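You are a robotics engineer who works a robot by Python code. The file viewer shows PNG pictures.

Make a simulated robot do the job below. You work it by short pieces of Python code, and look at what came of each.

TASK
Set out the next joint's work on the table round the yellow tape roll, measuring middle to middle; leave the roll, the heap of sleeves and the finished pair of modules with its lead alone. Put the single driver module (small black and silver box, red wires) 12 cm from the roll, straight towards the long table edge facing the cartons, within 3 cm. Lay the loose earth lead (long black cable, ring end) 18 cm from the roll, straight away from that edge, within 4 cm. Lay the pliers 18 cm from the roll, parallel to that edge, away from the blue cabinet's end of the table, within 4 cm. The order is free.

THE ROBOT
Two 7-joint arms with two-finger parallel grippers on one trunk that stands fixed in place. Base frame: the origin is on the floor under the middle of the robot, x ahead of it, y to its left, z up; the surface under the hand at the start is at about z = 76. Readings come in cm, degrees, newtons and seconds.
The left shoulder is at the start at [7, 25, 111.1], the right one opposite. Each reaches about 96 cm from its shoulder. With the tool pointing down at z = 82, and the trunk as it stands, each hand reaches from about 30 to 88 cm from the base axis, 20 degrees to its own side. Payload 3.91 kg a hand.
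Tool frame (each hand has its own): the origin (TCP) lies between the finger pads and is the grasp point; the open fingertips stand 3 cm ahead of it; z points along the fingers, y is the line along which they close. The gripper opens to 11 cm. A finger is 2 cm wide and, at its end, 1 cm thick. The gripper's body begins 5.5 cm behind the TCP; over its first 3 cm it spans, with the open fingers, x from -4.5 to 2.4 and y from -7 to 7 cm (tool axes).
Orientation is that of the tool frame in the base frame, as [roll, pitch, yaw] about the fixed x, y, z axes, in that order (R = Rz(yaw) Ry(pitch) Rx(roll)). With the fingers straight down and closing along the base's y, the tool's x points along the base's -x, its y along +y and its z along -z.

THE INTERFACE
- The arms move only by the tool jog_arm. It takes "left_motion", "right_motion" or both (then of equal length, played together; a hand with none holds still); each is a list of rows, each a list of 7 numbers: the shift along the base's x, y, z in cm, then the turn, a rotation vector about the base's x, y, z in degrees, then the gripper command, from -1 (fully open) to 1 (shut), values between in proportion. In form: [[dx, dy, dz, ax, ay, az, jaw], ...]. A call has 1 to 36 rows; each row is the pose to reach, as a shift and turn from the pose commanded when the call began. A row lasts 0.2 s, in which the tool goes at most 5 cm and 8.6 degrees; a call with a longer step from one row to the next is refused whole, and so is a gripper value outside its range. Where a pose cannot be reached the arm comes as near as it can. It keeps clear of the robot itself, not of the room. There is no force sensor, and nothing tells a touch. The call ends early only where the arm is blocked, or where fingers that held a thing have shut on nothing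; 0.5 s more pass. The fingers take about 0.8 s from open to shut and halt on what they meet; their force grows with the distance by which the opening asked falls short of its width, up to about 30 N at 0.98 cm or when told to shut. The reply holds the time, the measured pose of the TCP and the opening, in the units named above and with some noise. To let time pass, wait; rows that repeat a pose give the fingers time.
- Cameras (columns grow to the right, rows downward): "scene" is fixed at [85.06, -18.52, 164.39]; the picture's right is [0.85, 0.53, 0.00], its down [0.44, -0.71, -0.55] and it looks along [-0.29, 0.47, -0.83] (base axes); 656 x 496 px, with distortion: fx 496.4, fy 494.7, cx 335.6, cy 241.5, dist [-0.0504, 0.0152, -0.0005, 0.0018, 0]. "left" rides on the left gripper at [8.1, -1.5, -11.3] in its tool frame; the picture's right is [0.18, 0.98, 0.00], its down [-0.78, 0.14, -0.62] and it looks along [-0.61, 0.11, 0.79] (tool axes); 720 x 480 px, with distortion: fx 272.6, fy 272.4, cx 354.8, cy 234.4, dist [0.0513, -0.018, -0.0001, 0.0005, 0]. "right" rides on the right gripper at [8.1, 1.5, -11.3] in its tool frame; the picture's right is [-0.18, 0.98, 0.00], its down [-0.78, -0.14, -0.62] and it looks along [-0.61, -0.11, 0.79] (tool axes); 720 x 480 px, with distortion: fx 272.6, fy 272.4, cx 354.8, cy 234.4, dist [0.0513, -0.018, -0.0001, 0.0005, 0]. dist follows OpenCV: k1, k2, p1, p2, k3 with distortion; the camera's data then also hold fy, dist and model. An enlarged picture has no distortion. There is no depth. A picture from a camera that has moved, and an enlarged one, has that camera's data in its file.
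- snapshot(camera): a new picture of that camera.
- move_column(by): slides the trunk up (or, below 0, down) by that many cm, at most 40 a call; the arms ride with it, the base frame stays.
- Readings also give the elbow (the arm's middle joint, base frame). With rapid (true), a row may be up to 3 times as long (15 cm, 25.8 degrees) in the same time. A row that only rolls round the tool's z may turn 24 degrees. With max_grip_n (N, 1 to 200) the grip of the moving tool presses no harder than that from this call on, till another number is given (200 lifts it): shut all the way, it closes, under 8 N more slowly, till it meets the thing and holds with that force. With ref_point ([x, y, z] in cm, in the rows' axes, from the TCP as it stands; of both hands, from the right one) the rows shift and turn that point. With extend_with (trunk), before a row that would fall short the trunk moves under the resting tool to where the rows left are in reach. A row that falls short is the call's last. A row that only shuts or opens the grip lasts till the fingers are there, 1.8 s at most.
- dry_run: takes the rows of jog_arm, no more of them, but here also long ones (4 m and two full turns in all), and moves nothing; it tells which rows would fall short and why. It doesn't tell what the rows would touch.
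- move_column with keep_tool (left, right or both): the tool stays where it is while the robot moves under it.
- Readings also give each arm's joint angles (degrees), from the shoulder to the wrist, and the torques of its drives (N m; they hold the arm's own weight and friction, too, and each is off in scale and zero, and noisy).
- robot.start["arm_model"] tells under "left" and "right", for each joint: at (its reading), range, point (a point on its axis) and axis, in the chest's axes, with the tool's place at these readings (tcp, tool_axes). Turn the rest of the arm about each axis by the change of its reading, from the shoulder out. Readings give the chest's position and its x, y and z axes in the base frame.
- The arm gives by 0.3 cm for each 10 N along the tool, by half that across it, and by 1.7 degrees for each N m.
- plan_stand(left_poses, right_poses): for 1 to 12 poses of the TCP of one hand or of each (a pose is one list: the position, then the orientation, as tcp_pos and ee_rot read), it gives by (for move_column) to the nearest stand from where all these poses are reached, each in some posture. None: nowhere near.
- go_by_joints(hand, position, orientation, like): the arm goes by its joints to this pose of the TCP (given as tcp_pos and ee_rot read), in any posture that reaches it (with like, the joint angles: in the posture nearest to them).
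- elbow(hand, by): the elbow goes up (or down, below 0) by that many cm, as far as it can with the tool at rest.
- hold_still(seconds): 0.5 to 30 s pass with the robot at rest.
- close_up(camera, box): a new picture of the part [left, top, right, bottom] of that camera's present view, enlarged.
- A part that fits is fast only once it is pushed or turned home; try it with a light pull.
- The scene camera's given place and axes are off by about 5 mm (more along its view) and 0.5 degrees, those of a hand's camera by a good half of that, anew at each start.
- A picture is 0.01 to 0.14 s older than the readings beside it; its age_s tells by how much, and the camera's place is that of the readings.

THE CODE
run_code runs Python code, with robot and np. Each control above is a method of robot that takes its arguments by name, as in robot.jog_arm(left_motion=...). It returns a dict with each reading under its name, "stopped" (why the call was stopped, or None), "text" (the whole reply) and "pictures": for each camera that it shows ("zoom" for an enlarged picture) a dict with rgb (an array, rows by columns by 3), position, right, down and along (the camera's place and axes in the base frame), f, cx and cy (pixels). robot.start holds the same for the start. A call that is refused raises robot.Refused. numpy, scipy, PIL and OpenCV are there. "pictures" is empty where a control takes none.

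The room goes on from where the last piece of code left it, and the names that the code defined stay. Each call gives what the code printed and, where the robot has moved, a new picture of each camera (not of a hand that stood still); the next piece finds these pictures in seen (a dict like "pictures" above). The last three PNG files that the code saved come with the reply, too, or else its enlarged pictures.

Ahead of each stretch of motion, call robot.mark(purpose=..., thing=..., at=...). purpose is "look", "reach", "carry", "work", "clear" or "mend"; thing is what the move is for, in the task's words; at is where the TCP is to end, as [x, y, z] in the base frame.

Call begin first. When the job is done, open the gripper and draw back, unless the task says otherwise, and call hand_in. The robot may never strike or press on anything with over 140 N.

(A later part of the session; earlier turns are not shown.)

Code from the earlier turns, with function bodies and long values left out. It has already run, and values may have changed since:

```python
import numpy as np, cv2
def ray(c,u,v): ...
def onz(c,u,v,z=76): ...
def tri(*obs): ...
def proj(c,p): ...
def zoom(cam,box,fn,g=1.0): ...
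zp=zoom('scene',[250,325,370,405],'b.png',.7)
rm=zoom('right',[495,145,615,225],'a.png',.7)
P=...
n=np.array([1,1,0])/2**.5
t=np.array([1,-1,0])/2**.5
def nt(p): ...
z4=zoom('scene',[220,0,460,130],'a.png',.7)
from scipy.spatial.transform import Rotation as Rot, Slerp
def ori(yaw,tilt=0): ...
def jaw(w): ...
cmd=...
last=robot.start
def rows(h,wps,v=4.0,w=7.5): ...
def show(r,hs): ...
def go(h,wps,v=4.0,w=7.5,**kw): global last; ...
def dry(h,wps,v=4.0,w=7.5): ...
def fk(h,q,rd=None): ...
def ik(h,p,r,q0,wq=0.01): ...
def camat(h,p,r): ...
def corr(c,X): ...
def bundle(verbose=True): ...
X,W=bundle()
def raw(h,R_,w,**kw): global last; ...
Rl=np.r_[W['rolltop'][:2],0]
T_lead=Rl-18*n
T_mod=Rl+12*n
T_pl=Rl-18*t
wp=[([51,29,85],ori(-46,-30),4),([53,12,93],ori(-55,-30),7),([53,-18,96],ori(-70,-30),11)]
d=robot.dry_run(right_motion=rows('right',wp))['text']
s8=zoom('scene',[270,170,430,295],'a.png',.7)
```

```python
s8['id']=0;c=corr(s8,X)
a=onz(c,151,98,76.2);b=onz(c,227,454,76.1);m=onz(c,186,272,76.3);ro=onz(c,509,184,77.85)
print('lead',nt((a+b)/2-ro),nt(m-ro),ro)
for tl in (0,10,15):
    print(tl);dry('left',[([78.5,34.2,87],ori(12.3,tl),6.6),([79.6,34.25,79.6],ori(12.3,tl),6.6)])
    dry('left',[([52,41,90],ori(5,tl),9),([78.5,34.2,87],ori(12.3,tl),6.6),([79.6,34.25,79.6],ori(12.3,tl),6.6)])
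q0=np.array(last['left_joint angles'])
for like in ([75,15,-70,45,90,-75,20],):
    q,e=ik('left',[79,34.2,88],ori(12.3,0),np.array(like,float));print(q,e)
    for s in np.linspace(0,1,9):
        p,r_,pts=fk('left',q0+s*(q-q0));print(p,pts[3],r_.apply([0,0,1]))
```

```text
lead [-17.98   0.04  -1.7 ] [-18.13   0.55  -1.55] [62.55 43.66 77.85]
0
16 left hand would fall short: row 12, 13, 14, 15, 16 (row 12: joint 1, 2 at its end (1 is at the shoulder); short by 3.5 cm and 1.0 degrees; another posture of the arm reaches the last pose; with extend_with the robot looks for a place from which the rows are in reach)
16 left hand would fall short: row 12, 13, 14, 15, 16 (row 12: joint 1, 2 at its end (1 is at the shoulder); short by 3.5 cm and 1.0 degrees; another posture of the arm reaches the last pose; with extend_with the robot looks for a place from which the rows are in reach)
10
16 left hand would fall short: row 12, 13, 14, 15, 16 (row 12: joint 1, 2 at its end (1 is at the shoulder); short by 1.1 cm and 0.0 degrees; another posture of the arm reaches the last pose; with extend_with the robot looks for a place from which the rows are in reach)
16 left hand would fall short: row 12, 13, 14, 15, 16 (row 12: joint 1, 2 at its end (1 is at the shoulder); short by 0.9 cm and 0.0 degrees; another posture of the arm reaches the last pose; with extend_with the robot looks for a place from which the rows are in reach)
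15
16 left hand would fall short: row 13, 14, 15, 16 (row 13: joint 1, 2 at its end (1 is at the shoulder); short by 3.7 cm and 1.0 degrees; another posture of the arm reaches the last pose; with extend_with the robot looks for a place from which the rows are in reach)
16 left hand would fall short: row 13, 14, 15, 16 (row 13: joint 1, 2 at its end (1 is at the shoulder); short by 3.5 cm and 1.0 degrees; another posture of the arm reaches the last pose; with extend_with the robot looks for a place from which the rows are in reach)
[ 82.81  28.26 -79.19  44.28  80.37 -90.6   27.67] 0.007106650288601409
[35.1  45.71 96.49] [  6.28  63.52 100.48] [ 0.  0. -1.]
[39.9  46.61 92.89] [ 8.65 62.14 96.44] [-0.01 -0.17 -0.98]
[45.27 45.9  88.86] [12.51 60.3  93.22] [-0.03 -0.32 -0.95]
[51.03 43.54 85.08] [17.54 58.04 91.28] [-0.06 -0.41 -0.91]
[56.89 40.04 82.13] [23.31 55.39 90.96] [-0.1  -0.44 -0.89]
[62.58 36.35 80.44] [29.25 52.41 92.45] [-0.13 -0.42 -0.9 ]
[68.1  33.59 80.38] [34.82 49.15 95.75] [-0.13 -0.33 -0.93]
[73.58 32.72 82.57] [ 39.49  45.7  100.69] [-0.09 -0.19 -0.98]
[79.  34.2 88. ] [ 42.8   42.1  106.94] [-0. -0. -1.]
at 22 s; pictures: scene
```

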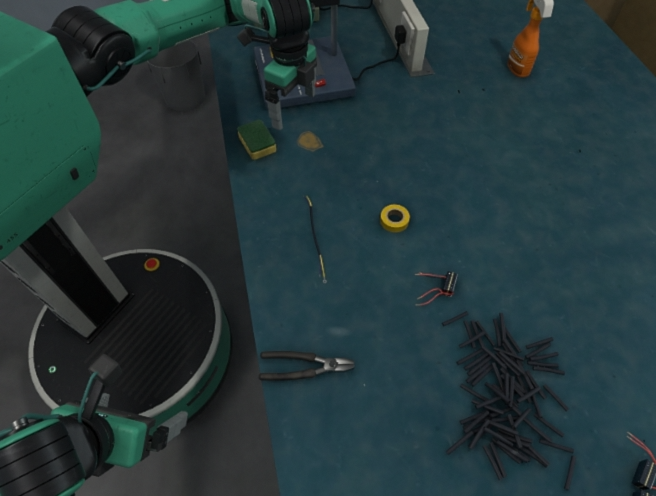

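```python
def lean(az,tl): return Rot.from_rotvec(np.radians(tl)*np.array([np.sin(np.radians(az)),-np.cos(np.radians(az)),0]))
print('pliers');dry('left',[([64.5,6.2,87],ori(32,0),7),([65.2,6.2,79.3],ori(32,0),7)])
print('pliers via');dry('left',[([42,30,92],ori(8,0),10),([64.5,6.2,87],ori(32,0),7),([65.2,6.2,79.3],ori(32,0),7)])
for p,r_ in [([45,35,90],ori(3)),([45,30,90],ori(3)),([48,42,88],ori(3)),([50,40,92],lean(-60,20)*ori(3)),([50,38,90],lean(-90,20)*ori(3)),([50,42,98],ori(3))]:
    print(p);dry('left',[(p,r_,9),([78.5,34.2,87],ori(12.3,0),6.6),([79.6,34.25,79.6],ori(12.3,0),6.6)])
c=corr(zp,X)
for u,v in [(340,181),(340,322),(300,181),(300,324),(250,177),(250,333),(385,200),(385,299),(440,211),(440,285),(490,210),(490,288)]: print((u,v),onz(c,u,v,76.8))
```

```text
pliers
17 left hand would fall short: row 11, 12, 13, 14, 15, 16, 17 (row 11: joint 1, 2 at its end (1 is at the shoulder); short by 1.8 cm and 1.0 degrees; another posture of the arm reaches the last pose; with extend_with the robot looks for a place from which the rows are in reach)
pliers via
17 left hand would fall short: row 11, 12, 13, 14, 15, 16, 17 (row 11: joint 1, 2 at its end (1 is at the shoulder); short by 2.1 cm and 1.0 degrees; another posture of the arm reaches the last pose; with extend_with the robot looks for a place from which the rows are in reach)
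[45, 35, 90]
17 left hand would fall short: row 13, 14, 15, 16, 17 (row 13: joint 1, 2 at its end (1 is at the shoulder); short by 3.8 cm and 1.0 degrees; another posture of the arm reaches the last pose; with extend_with the robot looks for a place from which the rows are in reach)
[45, 30, 90]
18 left hand would fall short: row 13, 14, 15, 16, 17, 18 (row 13: joint 1, 2 at its end (1 is at the shoulder); short by 0.4 cm and 0.0 degrees; another posture of the arm reaches the last pose; with extend_with the robot looks for a place from which the rows are in reach)
[48, 42, 88]
16 left hand would fall short: row 12, 13, 14, 15, 16 (row 12: joint 1, 2 at its end (1 is at the shoulder); short by 3.5 cm and 1.0 degrees; another posture of the arm reaches the last pose; with extend_with the robot looks for a place from which the rows are in reach)
[50, 40, 92]
16 left hand would fall short: row 12, 13, 14, 15, 16 (row 12: joint 1, 2 at its end (1 is at the shoulder); short by 2.3 cm and 2.0 degrees; another posture of the arm reaches the last pose; with extend_with the robot looks for a place from which the rows are in reach)
[50, 38, 90]
16 left hand would fall short: row 12, 13, 14, 15, 16 (row 12: joint 1, 2 at its end (1 is at the shoulder); short by 2.8 cm and 3.0 degrees; another posture of the arm reaches the last pose; with extend_with the robot looks for a place from which the rows are in reach)
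[50, 42, 98]
16 left hand would fall short: row 12, 13, 14, 15, 16 (row 12: joint 1, 2 at its end (1 is at the shoulder); short by 3.5 cm and 1.0 degrees; another posture of the arm reaches the last pose; with extend_with the robot looks for a place from which the rows are in reach)
(340, 181) [63.91  8.32 76.8 ]
(340, 322) [66.57  4.25 76.8 ]
(300, 181) [62.76  7.61 76.8 ]
(300, 324) [65.48  3.5  76.8 ]
(250, 177) [61.23  6.84 76.8 ]
(250, 333) [64.25  2.39 76.8 ]
(385, 200) [65.58  8.56 76.8 ]
(385, 299) [67.42  5.68 76.8 ]
(440, 211) [67.37  9.21 76.8 ]
(440, 285) [68.72  7.04 76.8 ]
(490, 210) [68.79 10.12 76.8 ]
(490, 288) [70.19  7.82 76.8 ]
at 22 s; pictures: scene
```

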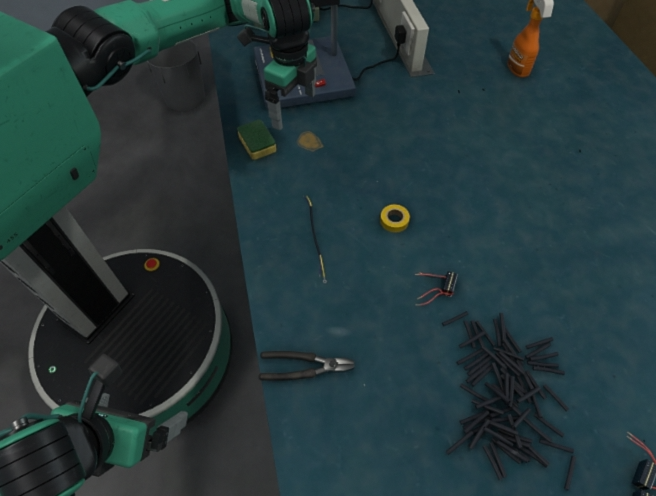

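```python
for p in ([48,43,96],[55,41,96],[62,39,95],[70,37,94],[78,34.3,92]):
    for like in ([50,50,-30,90,80,-105,35],[70,50,-55,90,80,-100,35],[90,50,-80,90,90,-95,35]):
        q,e=ik('left',p,ori(12.3*(p[0]-35)/43,0),np.array(like,float))
        T=[fk('left',q0+s*(q-q0)) for s in np.linspace(0,1,21)]
        print(p,q.round(),round(e,2),'minz',round(min(x[0][2] for x in T),1),'max y',round(max(x[0][1] for x in T),1),'elbow',T[-1][2][3],'elb minz',round(min(x[2][3][2] for x in T),1))
# heat gun stand
l9=robot.snapshot(camera='left')['pictures']['left']
z4['id']=0;c=corr(z4,X)
foot=onz(c,312,212,79.5);print('post foot',foot)
for z in (95,100,105,110): print(z,onz(c,313,10,z),onz(c,210,45,z),onz(c,210,0,z))
```

```text
[48, 43, 96] [  44.   68.  -28.  114.   83. -113.   40.] 0.01 minz 95.3 max y 45.7 elbow [ 19.21  61.65 101.02] elb minz 99.0
[48, 43, 96] [  65.   75.  -55.  114.   89. -102.   41.] 0.01 minz 95.5 max y 45.7 elbow [ 17.95  63.19 107.17] elb minz 100.4
[48, 43, 96] [ 88.  78. -81. 114.  92. -96.  41.] 0.01 minz 95.6 max y 45.7 elbow [ 17.44  63.53 110.99] elb minz 100.4
[55, 41, 96] [  55.   58.  -37.  103.   77. -115.   40.] 0.01 minz 94.0 max y 45.9 elbow [25.95 58.25 99.77] elb minz 96.4
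[55, 41, 96] [  67.   64.  -55.  103.   84. -106.   41.] 0.01 minz 94.2 max y 45.7 elbow [ 24.93  60.1  104.84] elb minz 98.5
[55, 41, 96] [ 88.  67. -81. 103.  91. -97.  42.] 0.01 minz 94.1 max y 45.7 elbow [ 24.14  61.04 110.73] elb minz 99.4
[62, 39, 95] [  61.   48.  -41.   91.   70. -115.   37.] 0.01 minz 92.0 max y 46.7 elbow [31.61 53.99 98.98] elb minz 93.9
[62, 39, 95] [  70.   54.  -57.   91.   78. -107.   40.] 0.0 minz 92.1 max y 45.8 elbow [ 30.8   56.18 103.78] elb minz 96.1
[62, 39, 95] [ 87.  57. -82.  91.  89. -96.  41.] 0.0 minz 91.8 max y 45.7 elbow [ 30.11  57.51 110.35] elb minz 97.6
[70, 37, 94] [  67.   38.  -45.   73.   62. -112.   32.] 0.02 minz 89.2 max y 47.9 elbow [37.27 48.48 99.91] elb minz 91.8
[70, 37, 94] [  75.   43.  -60.   73.   73. -105.   35.] 0.01 minz 89.1 max y 46.5 elbow [ 36.72  50.69 104.13] elb minz 93.6
[70, 37, 94] [ 88.  46. -83.  73.  87. -95.  37.] 0.01 minz 88.6 max y 45.7 elbow [ 36.27  52.09 110.15] elb minz 95.1
[78, 34.3, 92] [  75.   26.  -50.   49.   57. -104.   26.] 0.04 minz 84.7 max y 49.1 elbow [ 42.48  41.26 102.8 ] elb minz 89.8
[78, 34.3, 92] [ 80.  29. -64.  49.  69. -99.  29.] 0.03 minz 84.1 max y 47.6 elbow [ 42.29  42.78 105.59] elb minz 90.9
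[78, 34.3, 92] [ 88.  31. -84.  49.  85. -92.  30.] 0.03 minz 83.0 max y 46.2 elbow [ 42.16  43.8  109.81] elb minz 91.9
post foot [22.68 82.87 79.5 ]
95 [17.73 91.09 95.  ] [12.72 80.82 95.  ] [ 8.29 87.36 95.  ]
100 [ 22.58  83.23 100.  ] [ 17.93  73.7  100.  ] [ 13.82  79.77 100.  ]
105 [ 27.43  75.36 105.  ] [ 23.14  66.57 105.  ] [ 19.35  72.17 105.  ]
110 [ 32.28  67.5  110.  ] [ 28.36  59.45 110.  ] [ 24.89  64.57 110.  ]
at 22 s; pictures: none, as the robot has not moved
```

```python
q,e=ik('left',[70,37,93],ori(12.3,0),np.array([75,43,-60,73,73,-105,35.]));print(q)
robot.mark(purpose='reach',thing='single driver module',at=[79.6,34.3,79.5])
try:
    last=robot.go_by_joints(hand='left',position=[70,37,93],orientation=ori(12.3).as_euler('xyz',degrees=True).tolist(),like=q.tolist())
    cmd['left']=[np.array([70,37,93.]),ori(12.3),11];show(last,['left']);print(last['text'])
    lm=zoom('left',[250,140,430,260],'a.png',.7)
    dry('left',[([79,34.4,86],ori(12.3,0),6.6),([79.6,34.25,79.5],ori(12.3,0),6.6)])
except robot.Refused as ex: print(ex)
```

```text
[  73.88   42.52  -60.05   73.06   72.78 -104.11   37.59]
t 26.5 stopped None chest [0.5, 0.07, 110.96]
left [70.03, 37.04, 92.96] [-179.9, -0.1, -167.8] 10.98 cmd [70. 37. 93.] 
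  q [76.3, 44.2, -64.6, 74.6, 76.1, -102.2, 39.1] tq [26.72, 3.11, 9.95, 1.12, 0.08, 0.06, 0.07] elbow [36.42, 51.61, 104.99]
time_s: 26.5
left_tcp_pos: [70.03, 37.04, 92.96]
left_ee_rot: [-179.9, -0.1, -167.8]
left_grip_width: 10.98
left_joint angles: [76.3, 44.2, -64.6, 74.6, 76.1, -102.2, 39.1]
left_joint torques: [26.72, 3.11, 9.95, 1.12, 0.08, 0.06, 0.07]
left_elbow: [36.42, 51.61, 104.99]
right_tcp_pos: [52.88, -18.13, 96.16]
right_ee_rot: [179.9, -30.1, 109.9]
right_grip_width: 10.81
right_joint angles: [66.5, 48.5, -56.4, 107.7, -75.9, 91.1, -52.5]
right_joint torques: [19.22, 4.86, 7.74, 1.62, 0.22, -0.31, 0.05]
right_elbow: [32.77, -53.74, 101.08]
trunk travel left (down, up): [-54.6, 39.4]
chest position: [0.5, 0.07, 110.96]
chest axes: [[1.0, 0.0, -0.0042], [0.0, 1.0, -0.0002], [0.0042, 0.0002, 1.0]]
7 every row is in reach
at 26 s; pictures: scene, left, a.png
```

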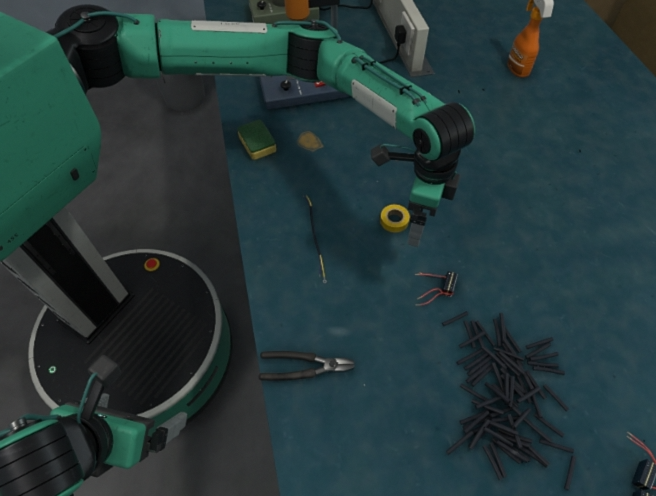

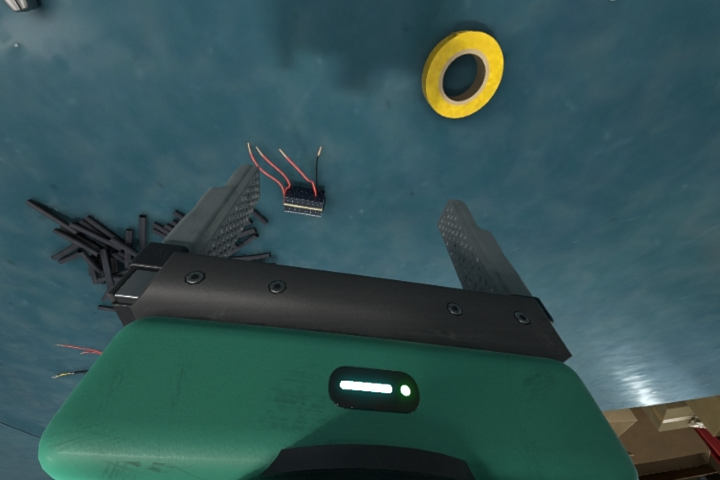

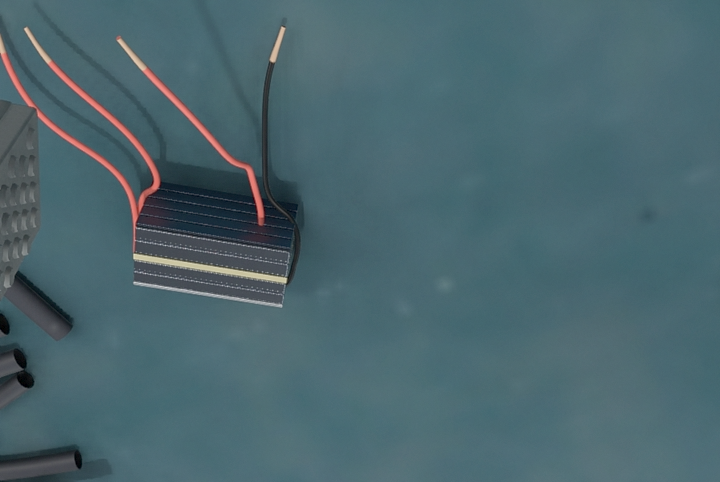

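```python
lm['id']=2
lr=zoom('left',[380,20,545,130],'a.png',.8);lr['id']=2
P['c1'].append((lm,291,251));P['c2'].append((lm,282,307));P['c3'].append((lm,135,227));P['c4'].append((lm,133,284))
P['redtip'].append((lm,118,38));P['blktip'].append((lm,283,27));P['r2'].append((lm,26,28))
P['b1']=[(lm,299,205),(rm,454,258)]
X,W=bundle()
mc=(W['c1']+W['c2']+W['c3']+W['c4'])/4;d=W['c1']+W['c2']-W['c3']-W['c4'];print(mc,np.degrees(np.arctan2(d[1],d[0])))
print(proj(corr(lr,X),W['rolltop']))
```

```text
[[ 0.22 -0.29  0.14  0.13  0.28  0.22]
 [ 0.11  0.01  0.09  0.29  0.06 -0.07]
 [-0.02  0.05  0.01 -0.16 -0.12 -0.16]] cost 13.380426519689795
ring [77.06 -2.08 76.25] [0.08 0.05 0.26]
sheath1 [81.91  1.97 76.46] [0.07 0.05 0.26]
sheath2 [92.01 10.45 76.87] [0.1  0.08 0.28]
pivot [68.34  8.2  77.54] [0.07 0.06 0.24]
ptip [71.7  10.33 77.5 ] [0.07 0.06 0.24]
h1 [56.1   2.91 76.95] [0.07 0.08 0.24]
h2 [58.23 -0.55 76.8 ] [0.07 0.07 0.28]
speck [75.07  8.27 76.23] [0.08 0.06 0.25]
rolltop [62.5  43.71 77.85] [0.13 0.2  0.29]
redtip [73.14 31.03 80.75] [0.1  0.11 0.24]
blktip [73.16 34.35 76.52] [0.11 0.13 0.25]
r2 [75.46 28.38 77.1 ] [0.1  0.1  0.24]
r3 [75.76 27.38 76.43] [0.1  0.11 0.25]
c1 [78.18 36.46 78.52] [0.12 0.13 0.26]
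c2 [80.08 36.86 78.53] [0.13 0.13 0.25]
c3 [79.1  32.35 78.42] [0.11 0.11 0.24]
c4 [80.96 32.76 78.4 ] [0.11 0.12 0.24]
ytip [94.39 13.32 76.82] [0.11 0.1  0.27]
vtip [93.83 13.6  76.89] [0.11 0.1  0.28]
slv [92.75  5.37 76.29] [0.09 0.06 0.27]
slv2 [93.61 14.46 77.88] [0.11 0.11 0.3 ]
spot2 [53.76 51.49 76.19] [0.23 0.2  0.35]
slv3 [82.09 26.62 76.24] [0.12 0.23 0.29]
slv4 [86.74 24.07 76.39] [0.1  0.24 0.31]
slv5 [87.7  20.98 76.1 ] [0.09 0.22 0.34]
b1 [78.1  36.45 76.16] [0.15 0.14 0.29]
[79.58 34.61 78.47] 102.40240682044404
[374.21 248.84]
at 26 s; pictures: a.png
```

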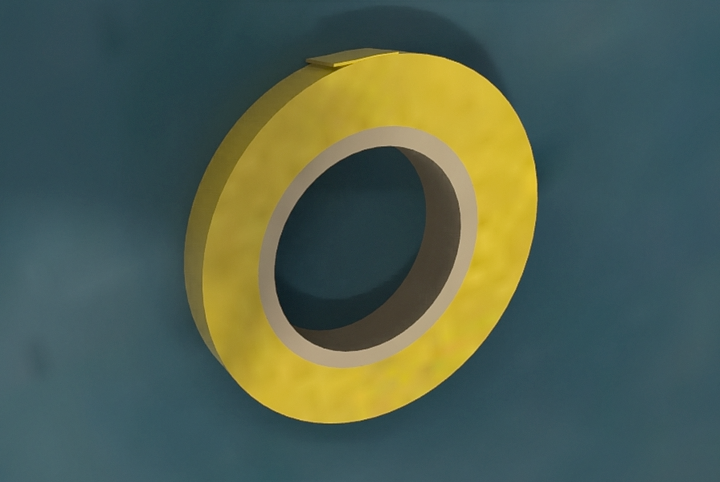

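```python
robot.mark(purpose='reach',thing='single driver module',at=[79.6,34.5,79.5])
r=go('left',[([78.9,34.6,85.5],ori(12.4),6.8),([79.58,34.5,79.4],ori(12.4),6.8)],v=3)
lm2=zoom('left',[240,100,480,260],'a.png',.7)
```

```text
t 29.0 stopped None chest [0.54, 0.03, 110.96]
left [79.6, 34.53, 79.39] [179.8, 0.0, -167.5] 6.77 cmd [79.58 34.5  79.4 ] 
  q [72.9, 24.9, -66.6, 39.2, 67.8, -87.6, 24.0] tq [31.76, 2.86, 5.83, 2.9, 0.11, 0.2, -0.09] elbow [42.64, 40.05, 101.02]
at 29 s; pictures: scene, left, a.png
```

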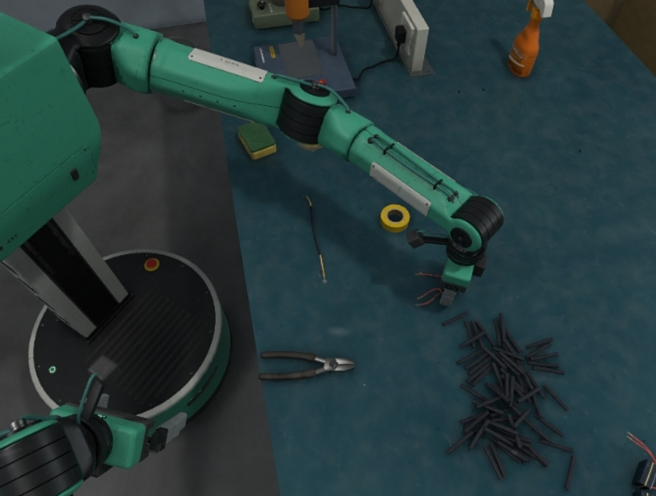

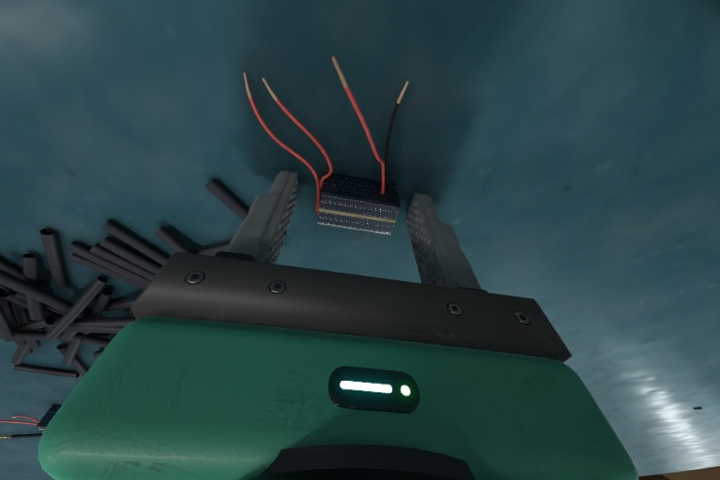

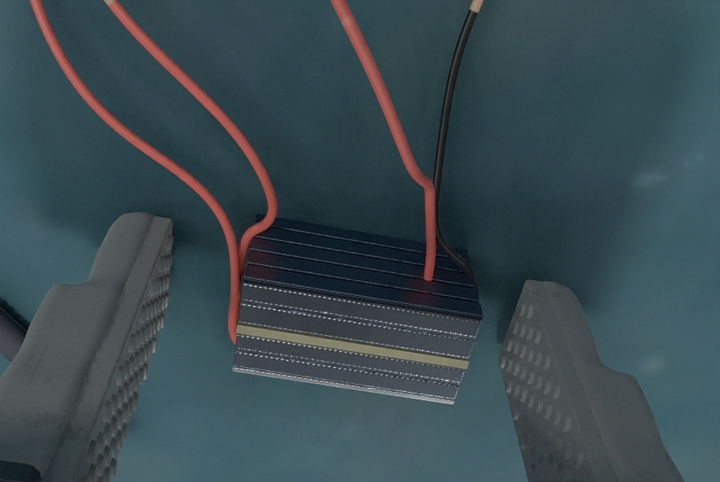

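```python
r=raw('left',[[0,0,0,0,0,0,1]],0,max_grip_n=10)
lm3=zoom('left',[200,40,530,260],'a.png',.7)
tm=T_mod+1.2*n+[0,-.1,0];print(tm)
wp=[([79.0,35.5,83.5],ori(12.4),0),([75.7,43.7,85.5],ori(12.4),0),([tm[0]+.3,tm[1]-.7,83],ori(12.4),0),([tm[0],tm[1],79.45],ori(12.4),0)]
dry('left',wp,v=3)
```

```text
t 34.2 stopped None chest [0.54, 0.03, 110.96]
left [79.57, 34.52, 79.38] [179.8, 0.0, -167.6] 4.35 cmd [79.58 34.5  79.4 ] 
  q [73.6, 25.2, -69.0, 39.3, 69.9, -86.9, 24.3] tq [31.49, 3.03, 5.8, 2.84, 0.04, 0.11, -0.15] elbow [42.75, 40.34, 101.13]
[71.84 52.98  0.  ]
11 every row is in reach
at 34 s; pictures: scene, left, a.png
```

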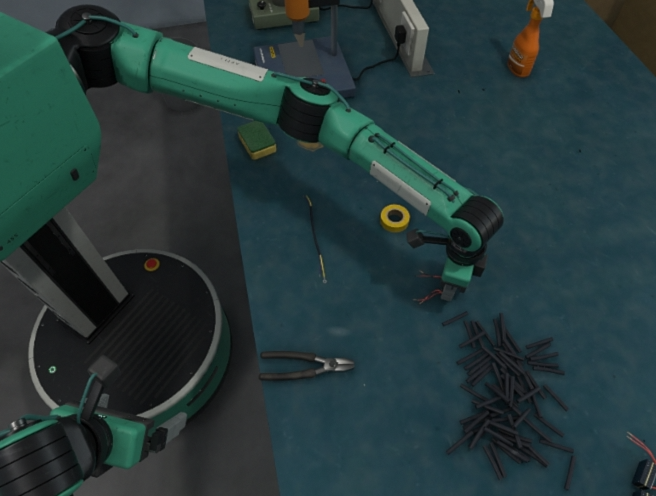

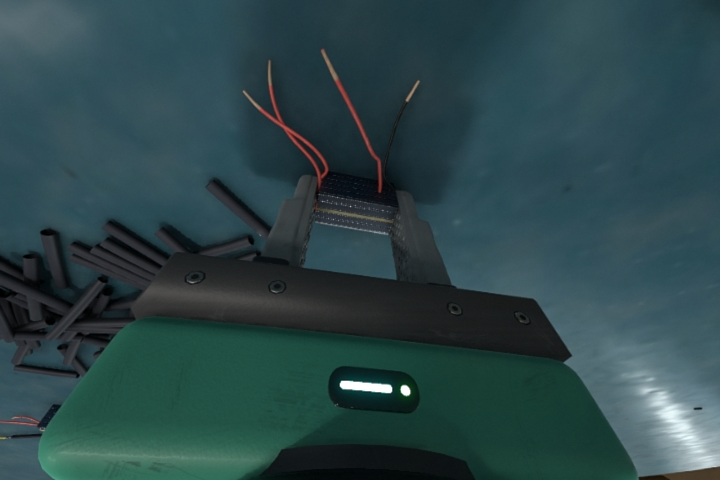

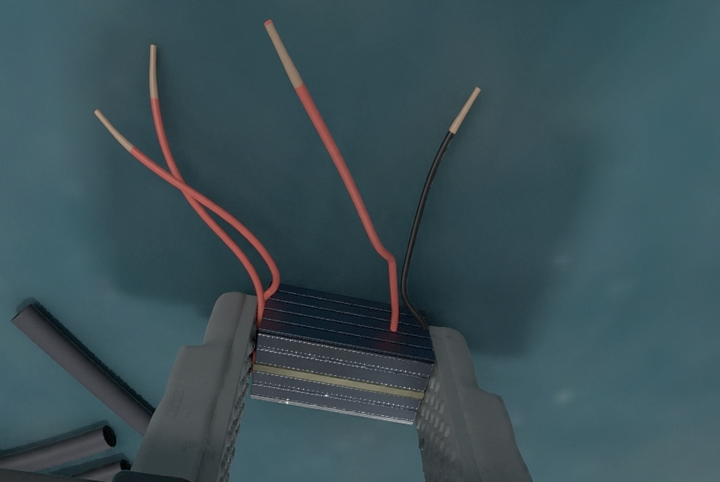

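```python
tm=T_mod+1.0*n
robot.mark(purpose='carry',thing='single driver module',at=[round(tm[0],1),round(tm[1],1),79.4])
wp=[([79.0,35.5,83.5],ori(12.4),0),([75.7,43.7,85.5],ori(12.4),0),([tm[0]+.3,tm[1]-.7,83],ori(12.4),0),([tm[0],tm[1],79.4],ori(12.4),0)]
r=go('left',wp,v=2.6)
lm4=zoom('left',[140,0,530,260],'a.png',.7)
s9=zoom('scene',[360,150,500,250],'b.png',.7)
```

```text
t 37.6 stopped None chest [0.44, 0.02, 111.02]
left [71.64, 53.17, 79.42] [179.9, 0.0, -167.6] 4.35 cmd [71.7  52.94 79.4 ] 
  q [68.3, 46.0, -65.1, 51.1, 72.8, -87.2, 14.5] tq [25.32, 7.19, 7.71, 2.4, 0.13, 0.12, -0.02] elbow [34.2, 52.44, 100.9]
at 38 s; pictures: scene, left, a.png, b.png
```

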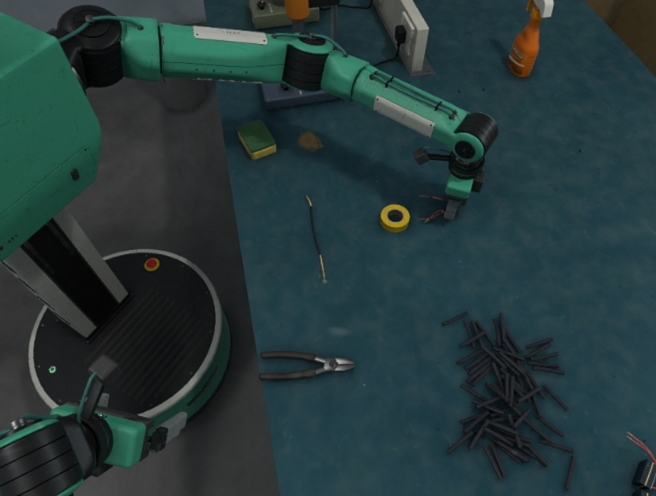

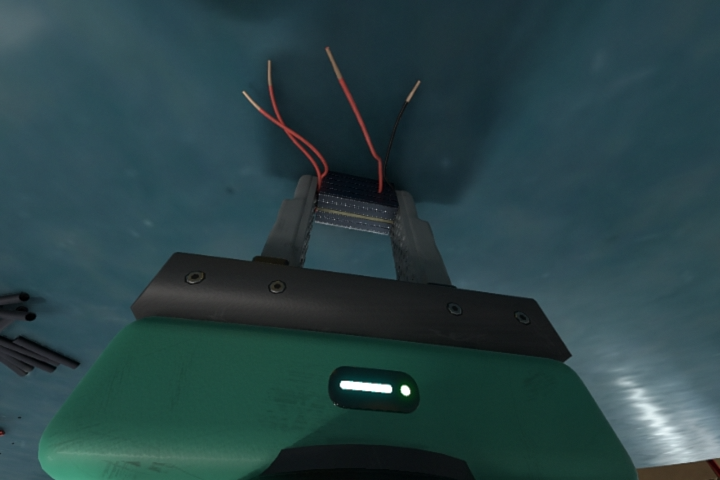

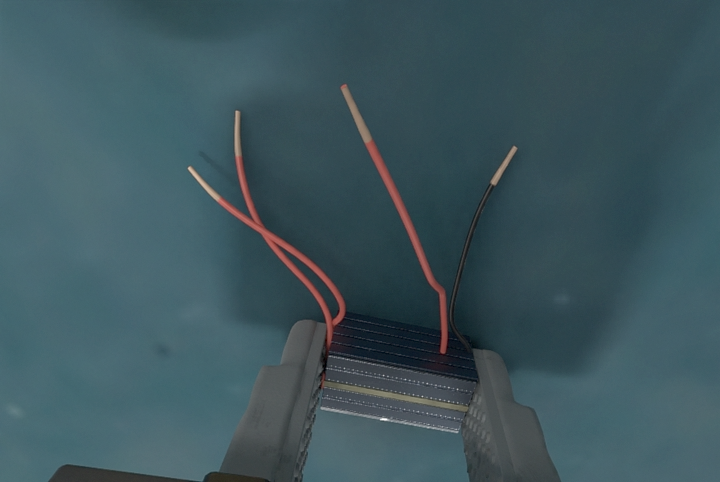

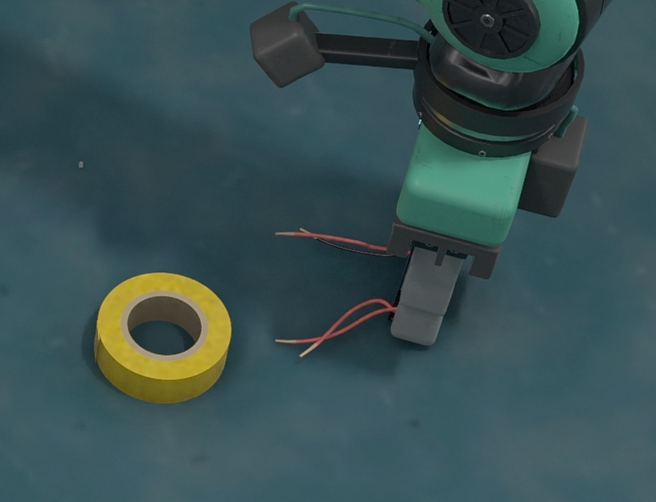

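```python
robot.mark(purpose='clear',thing='single driver module',at=[71.7,52.5,85])
r=raw('left',[[0,0,0,0,0,0,jaw(7.5)]],7.5)
wp=[([tm[0],tm[1]-.2,85],ori(12.4),7.5),([69.5,38,90],ori(18),7.5),([66,13,89],ori(29),7.5),([65.0,6.15,85],ori(32),7.5)]
d=robot.dry_run(left_motion=rows('left',wp+[([65.0,6.15,79.25],ori(32),7.5)]))['text'];print(d)
if 'every row' in d and last['left_grip_width']>6.5:
    robot.mark(purpose='reach',thing='pliers',at=[65.0,6.15,79.25])
    r=go('left',wp)
    lp=zoom('left',[140,0,560,280],'a.png',.7)
    s9=zoom('scene',[360,150,500,250],'b.png',.7)
```

```text
t 39.0 stopped None chest [0.45, 0.01, 111.02]
left [71.71, 52.96, 79.43] [179.9, -0.1, -167.6] 7.46 cmd [71.7  52.94 79.4 ] 
  q [68.3, 45.9, -65.1, 51.1, 72.8, -87.3, 14.6] tq [26.75, 6.53, 8.01, 1.96, 0.11, -0.01, -0.03] elbow [34.46, 52.55, 101.08]
every row is in reach
t 43.3 stopped None chest [0.43, -0.06, 110.97]
left [65.29, 6.38, 84.84] [-180.0, 0.0, -148.2] 7.46 cmd [65.    6.15 85.  ] 
  q [69.8, 18.9, -69.4, 81.3, 68.7, -99.7, 88.8] tq [27.8, -0.2, 9.59, 2.62, 0.29, 0.18, -0.07] elbow [42.85, 36.11, 98.66]
at 43 s; pictures: scene, left, a.png, b.png
```

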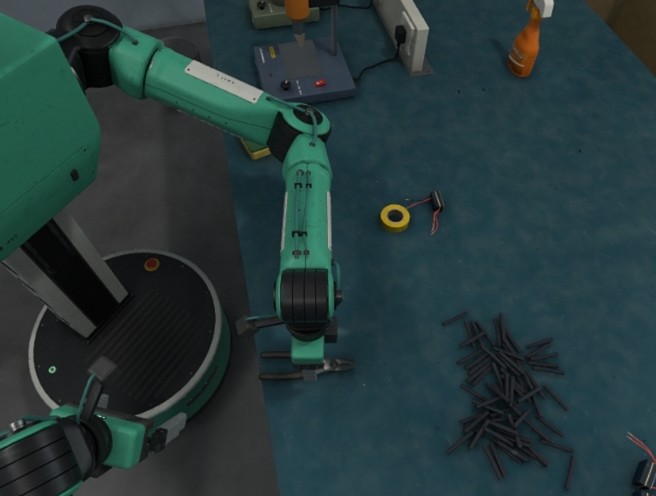

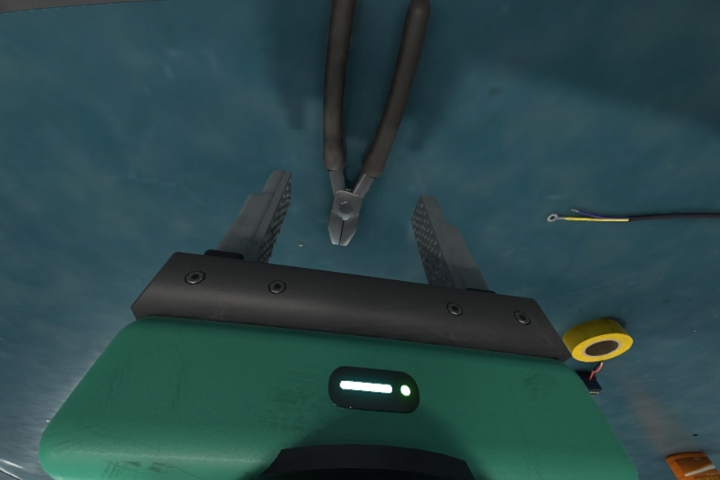

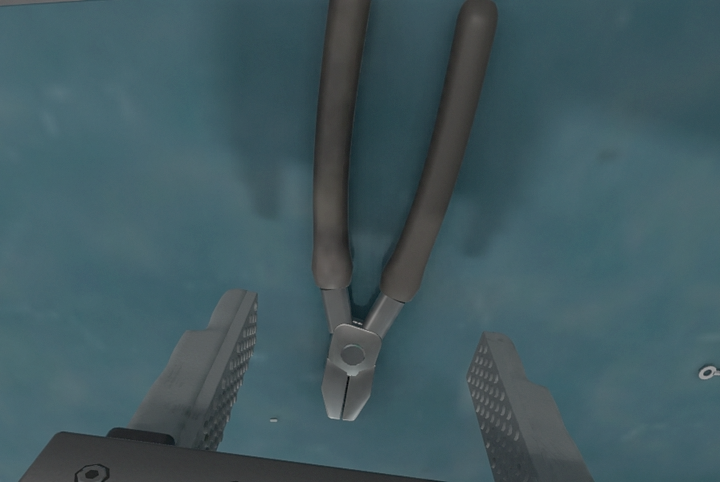

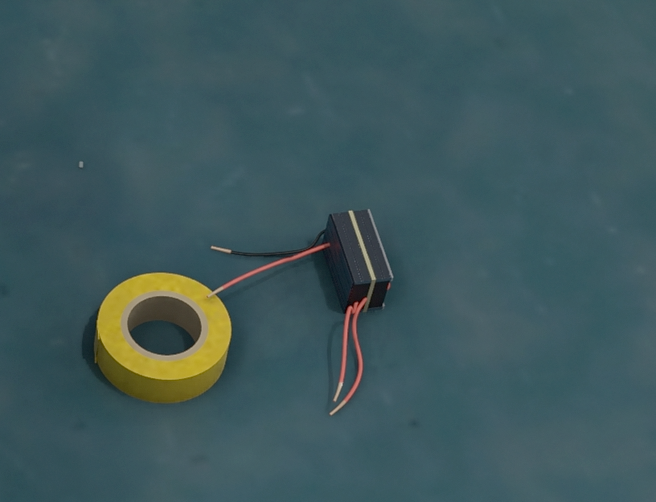

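```python
s9['id']=0;c=corr(s9,X)
cs=np.array([onz(c,u,v,78.45) for u,v in [(330,213),(370,209),(393,279),(354,284)]]);print(cs)
m2=cs.mean(0);ro=onz(c,164,323,77.85);print(m2,ro,nt(m2-ro),m2-T_mod)
lp['id']=2;c=corr(lp,X)
for u,v in [(312,268),(421,285),(314,220),(438,236),(353,354),(342,420)]: print(onz(c,u,v,76.8))
s10=zoom('scene',[380,170,480,245],'b.png',.7)
l10=zoom('left',[540,310,675,400],'a.png',.7)
```

```text
[[66.29 53.38 78.45]
 [67.82 54.61 78.45]
 [70.54 51.31 78.45]
 [69.1  50.08 78.45]]
[68.44 52.35 78.45] [62.42 43.81 77.85] [10.29 -1.79  0.6 ] [-2.56  0.12 78.45]
[66.64  4.39 76.8 ]
[64.1   8.34 76.8 ]
[65.02  3.23 76.8 ]
[62.17  7.33 76.8 ]
[68.71  8.45 76.8 ]
[72.2  10.71 76.8 ]
at 43 s; pictures: b.png, a.png
```

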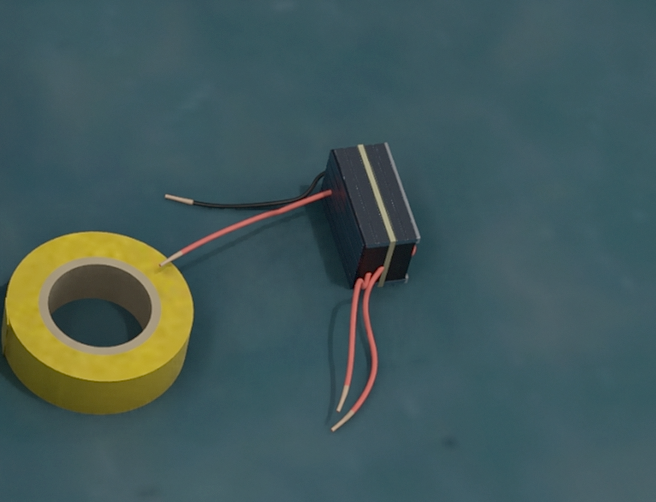

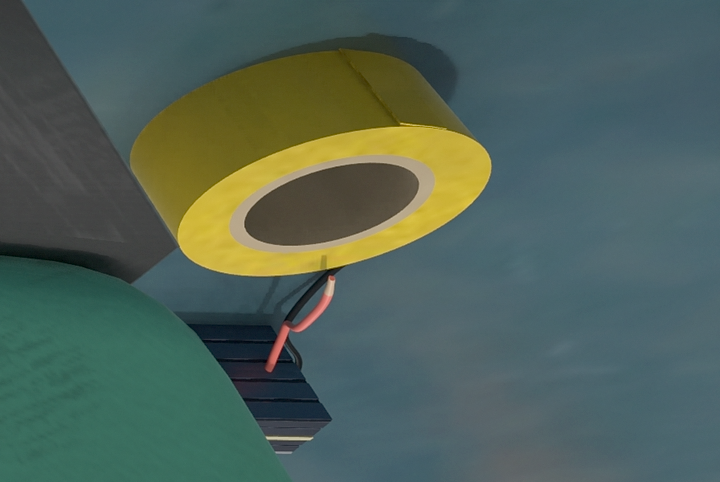

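```python
robot.mark(purpose='reach',thing='pliers',at=[65.1,6.2,79.25])
r=go('left',[([65.1,6.2,79.25],ori(32),7.5)],v=2)
if not r['stopped'] and abs(r['left_tcp_pos'][2]-79.25)<.3:
    r=raw('left',[[0,0,0,0,0,0,1]],0,max_grip_n=30)
lp2=zoom('left',[170,30,530,270],'a.png',.7)
s11=zoom('scene',[380,170,480,245],'b.png',.7)
```

```text
t 44.7 stopped None chest [0.43, -0.06, 110.97]
left [65.3, 6.25, 79.14] [-179.9, 0.0, -148.2] 7.46 cmd [65.1   6.2  79.25] 
  q [65.8, 18.3, -71.0, 79.0, 65.2, -95.3, 87.3] tq [27.85, 0.92, 9.85, 3.15, 0.07, 0.23, -0.11] elbow [42.11, 35.75, 95.72]
t 45.8 stopped None chest [0.41, -0.07, 110.97]
left [65.29, 6.22, 79.15] [-180.0, -0.3, -147.9] 4.76 cmd [65.1   6.2  79.25] 
  q [65.8, 18.2, -71.0, 78.8, 65.3, -95.5, 87.6] tq [28.45, 1.03, 9.85, 1.82, -0.19, 0.08, -0.08] elbow [42.8, 35.8, 95.73]
at 46 s; pictures: scene, left, a.png, b.png
```

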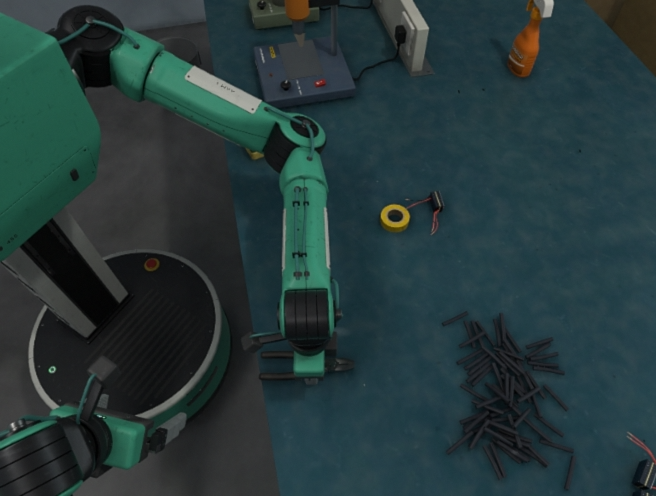

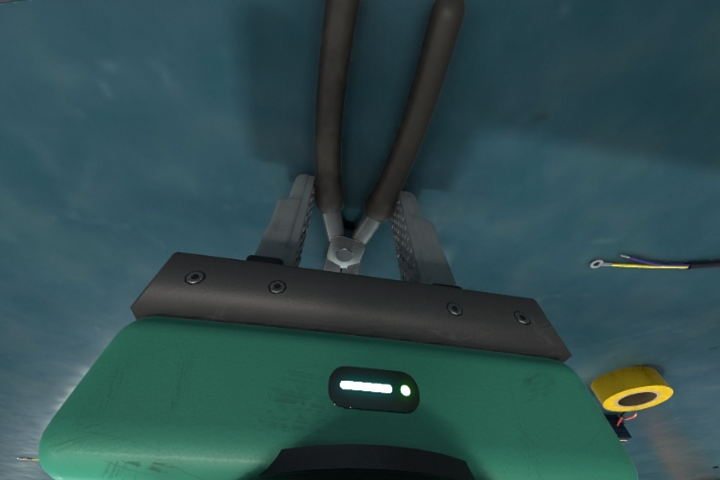

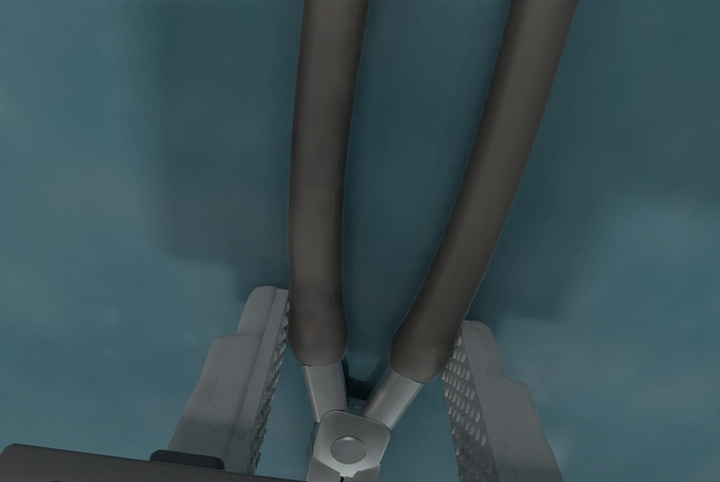

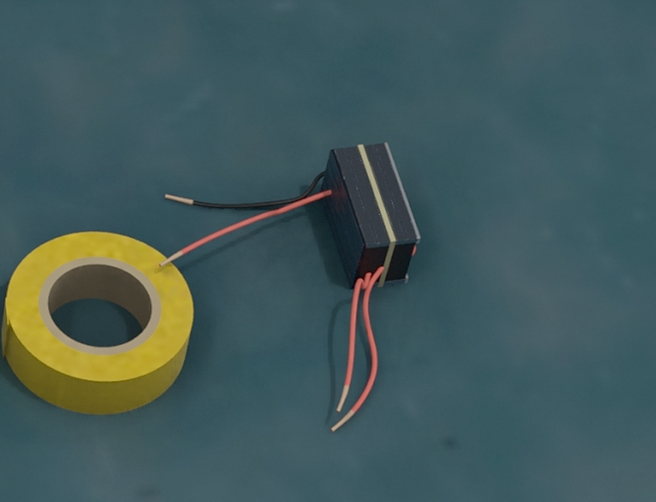

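```python
s12=zoom('scene',[230,0,380,115],'a.png',.7);s12['id']=0
s13=zoom('scene',[230,80,380,195],'b.png',.7);s13['id']=0
tp=T_pl+[.6,.35,0]
qq=np.array(last['left_joint angles'])
for s in np.linspace(0,1,8):
    p=np.array([65.1,6.2,87])*(1-s)+s*np.array([tp[0],tp[1],87]);qq,e=ik('left',p,ori(32),qq);print(qq.round(),fk('left',qq)[2][3])
qq,e=ik('left',[tp[0],tp[1],79.2],ori(32),qq);print(qq.round(),fk('left',qq)[2][3])
print(proj(corr(s13,X),last['left_elbow']))
wp=[([64.8,7.2,84.5],ori(32),0),([58,31,87.5],ori(38),0),([tp[0]+.3,tp[1]-1.2,84],ori(45),0),([tp[0],tp[1],79.25],ori(45),0)]
dry('left',wp,v=3.2)
```

```text
[  71.   18.  -68.   81.   69. -102.   89.] [43.7  35.67 99.18]
[  69.   29.  -66.   90.   71. -102.   88.] [40.9  42.28 98.8 ]
[  67.   39.  -65.   97.   73. -102.   84.] [37.17 48.25 99.05]
[  65.   48.  -63.  101.   75. -100.   79.] [32.66 53.44 99.93]
[ 62.  58. -61. 103.  77. -98.  73.] [ 27.67  57.68 101.41]
[ 60.  67. -60. 103.  80. -95.  65.] [ 22.59  60.84 103.38]
[ 58.  75. -59. 101.  82. -91.  56.] [ 17.91  62.89 105.59]
[ 56.  81. -60.  97.  85. -88.  46.] [ 14.08  64.02 107.71]
[ 51.  79. -63.  94.  82. -78.  46.] [ 14.81  63.69 105.95]
[283.17 285.32]
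21 every row is in reach
at 46 s; pictures: scene, a.png, b.png
```

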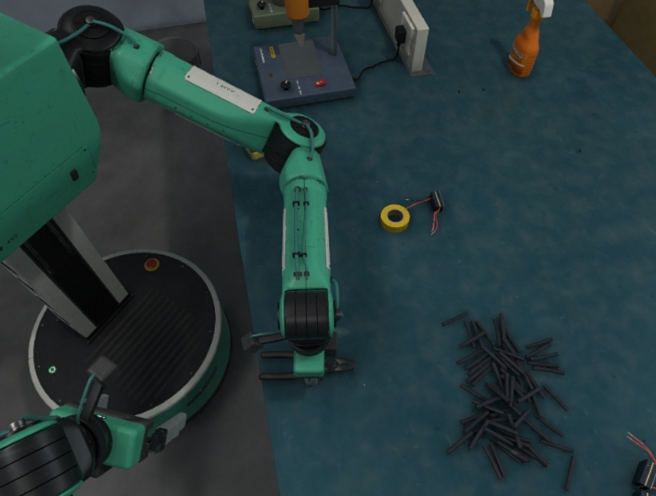

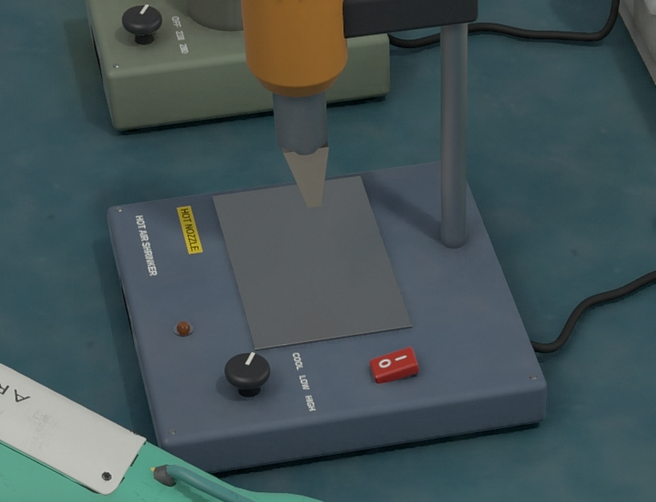

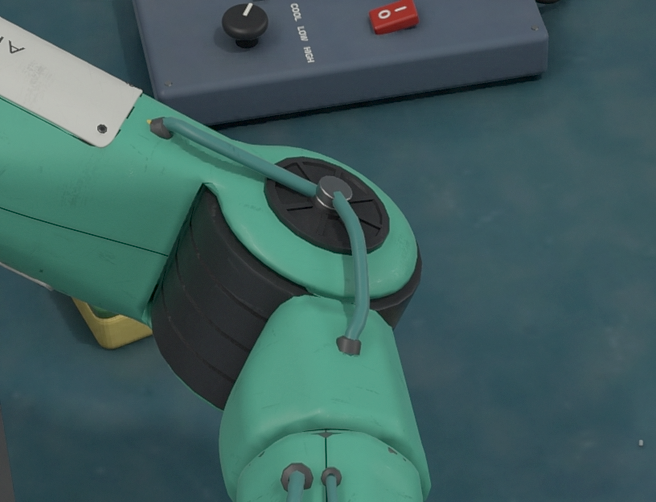

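```python
c=corr(s12,X);pc=np.mean([onz(c,u,v,79.2) for u,v in [(213,196),(362,177),(411,326),(255,348)]],0);print('gun axis',pc)
tp=T_pl+[.4,.33,0]
qq,e=ik('left',[tp[0],tp[1],79.2],ori(40),qq);el=fk('left',qq)[2][3];gap=np.linalg.norm((el-pc)[:2])-5.5-3.2;print('gap',gap)
if gap>2.5:
    robot.mark(purpose='carry',thing='pliers',at=[round(tp[0],1),round(tp[1],1),79.2])
    wp=[([64.8,7.2,84.5],ori(32),0),([57.5,31,87.5],ori(36),0),([tp[0]+.4,tp[1]-1.5,84.5],ori(40),0),([tp[0],tp[1],81],ori(40),0)]
    r=go('left',wp,v=3.2)
    lp3=zoom('left',[170,30,530,270],'a.png',.7)
```

```text
gun axis [15.32 77.09 79.2 ]
gap 4.671368106774767
t 51.2 stopped None chest [0.49, 0.15, 110.88]
left [50.11, 56.71, 80.57] [179.7, -0.1, -140.1] 4.76 cmd [50.18 56.8  81.  ] 
  q [49.4, 80.1, -60.0, 96.5, 82.2, -80.8, 55.1] tq [15.11, 15.11, 10.93, 0.56, 0.2, 0.2, -0.05] elbow [14.2, 64.1, 106.24]
at 51 s; pictures: scene, left, a.png
```

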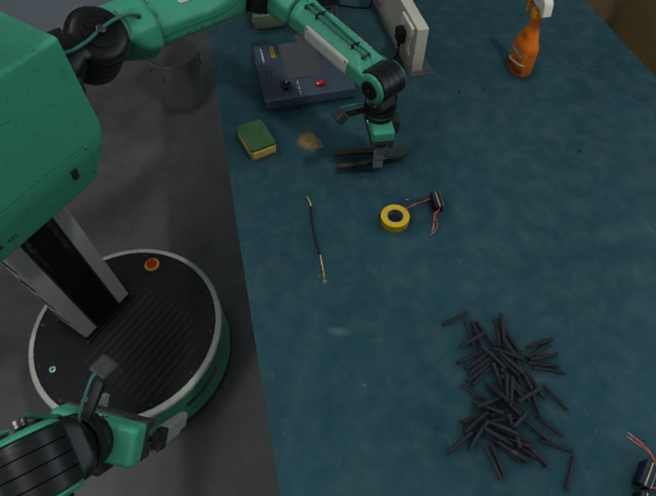

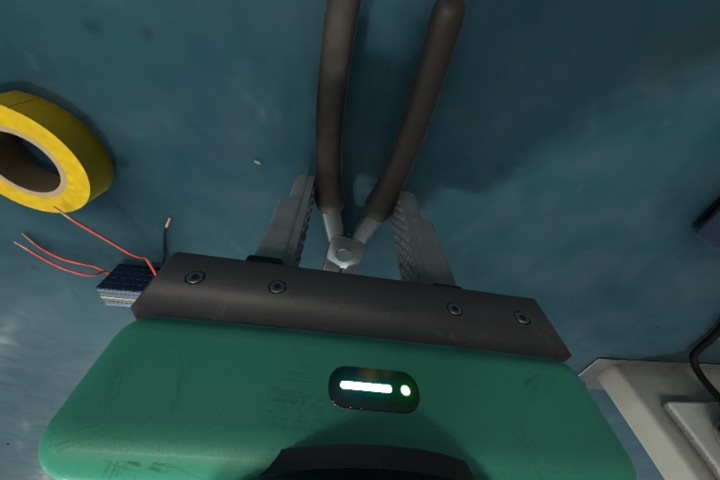

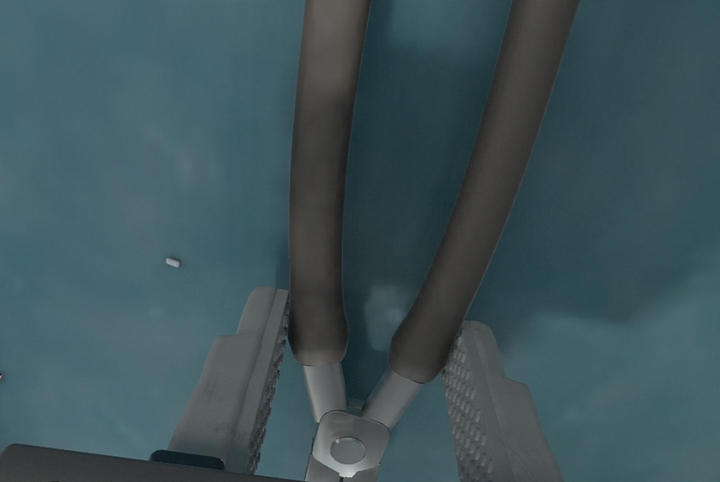

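```python
r=go('left',[([tp[0],tp[1],79.5],ori(40),0)],v=1)
if r['left_tcp_pos'][2]<79.35:
    robot.mark(purpose='clear',thing='pliers',at=[51,56.6,85])
    r=raw('left',[[0,0,0,0,0,0,jaw(8)]],8)
lp4=zoom('left',[0,190,195,320],'a.png',.7);lp4['id']=2
s14=zoom('scene',[325,125,465,245],'b.png',.7);s14['id']=0
```

```text
t 52.3 stopped None chest [0.49, 0.15, 110.88]
left [50.06, 56.86, 79.28] [179.6, -0.1, -140.1] 4.76 cmd [50.18 56.8  79.5 ] 
  q [48.4, 79.8, -60.5, 95.8, 81.8, -79.3, 54.8] tq [14.34, 14.53, 11.31, 0.22, 0.23, 0.25, -0.13] elbow [14.42, 64.22, 106.11]
t 52.9 stopped None chest [0.47, 0.13, 110.89]
left [50.13, 56.62, 79.54] [179.6, -0.2, -140.1] 7.98 cmd [50.18 56.8  79.5 ] 
  q [48.5, 79.7, -60.4, 95.7, 81.8, -79.5, 54.8] tq [14.06, 13.19, 10.1, -0.11, 0.16, 0.3, -0.14] elbow [14.08, 63.84, 105.8]
at 53 s; pictures: scene, left, a.png, b.png
```

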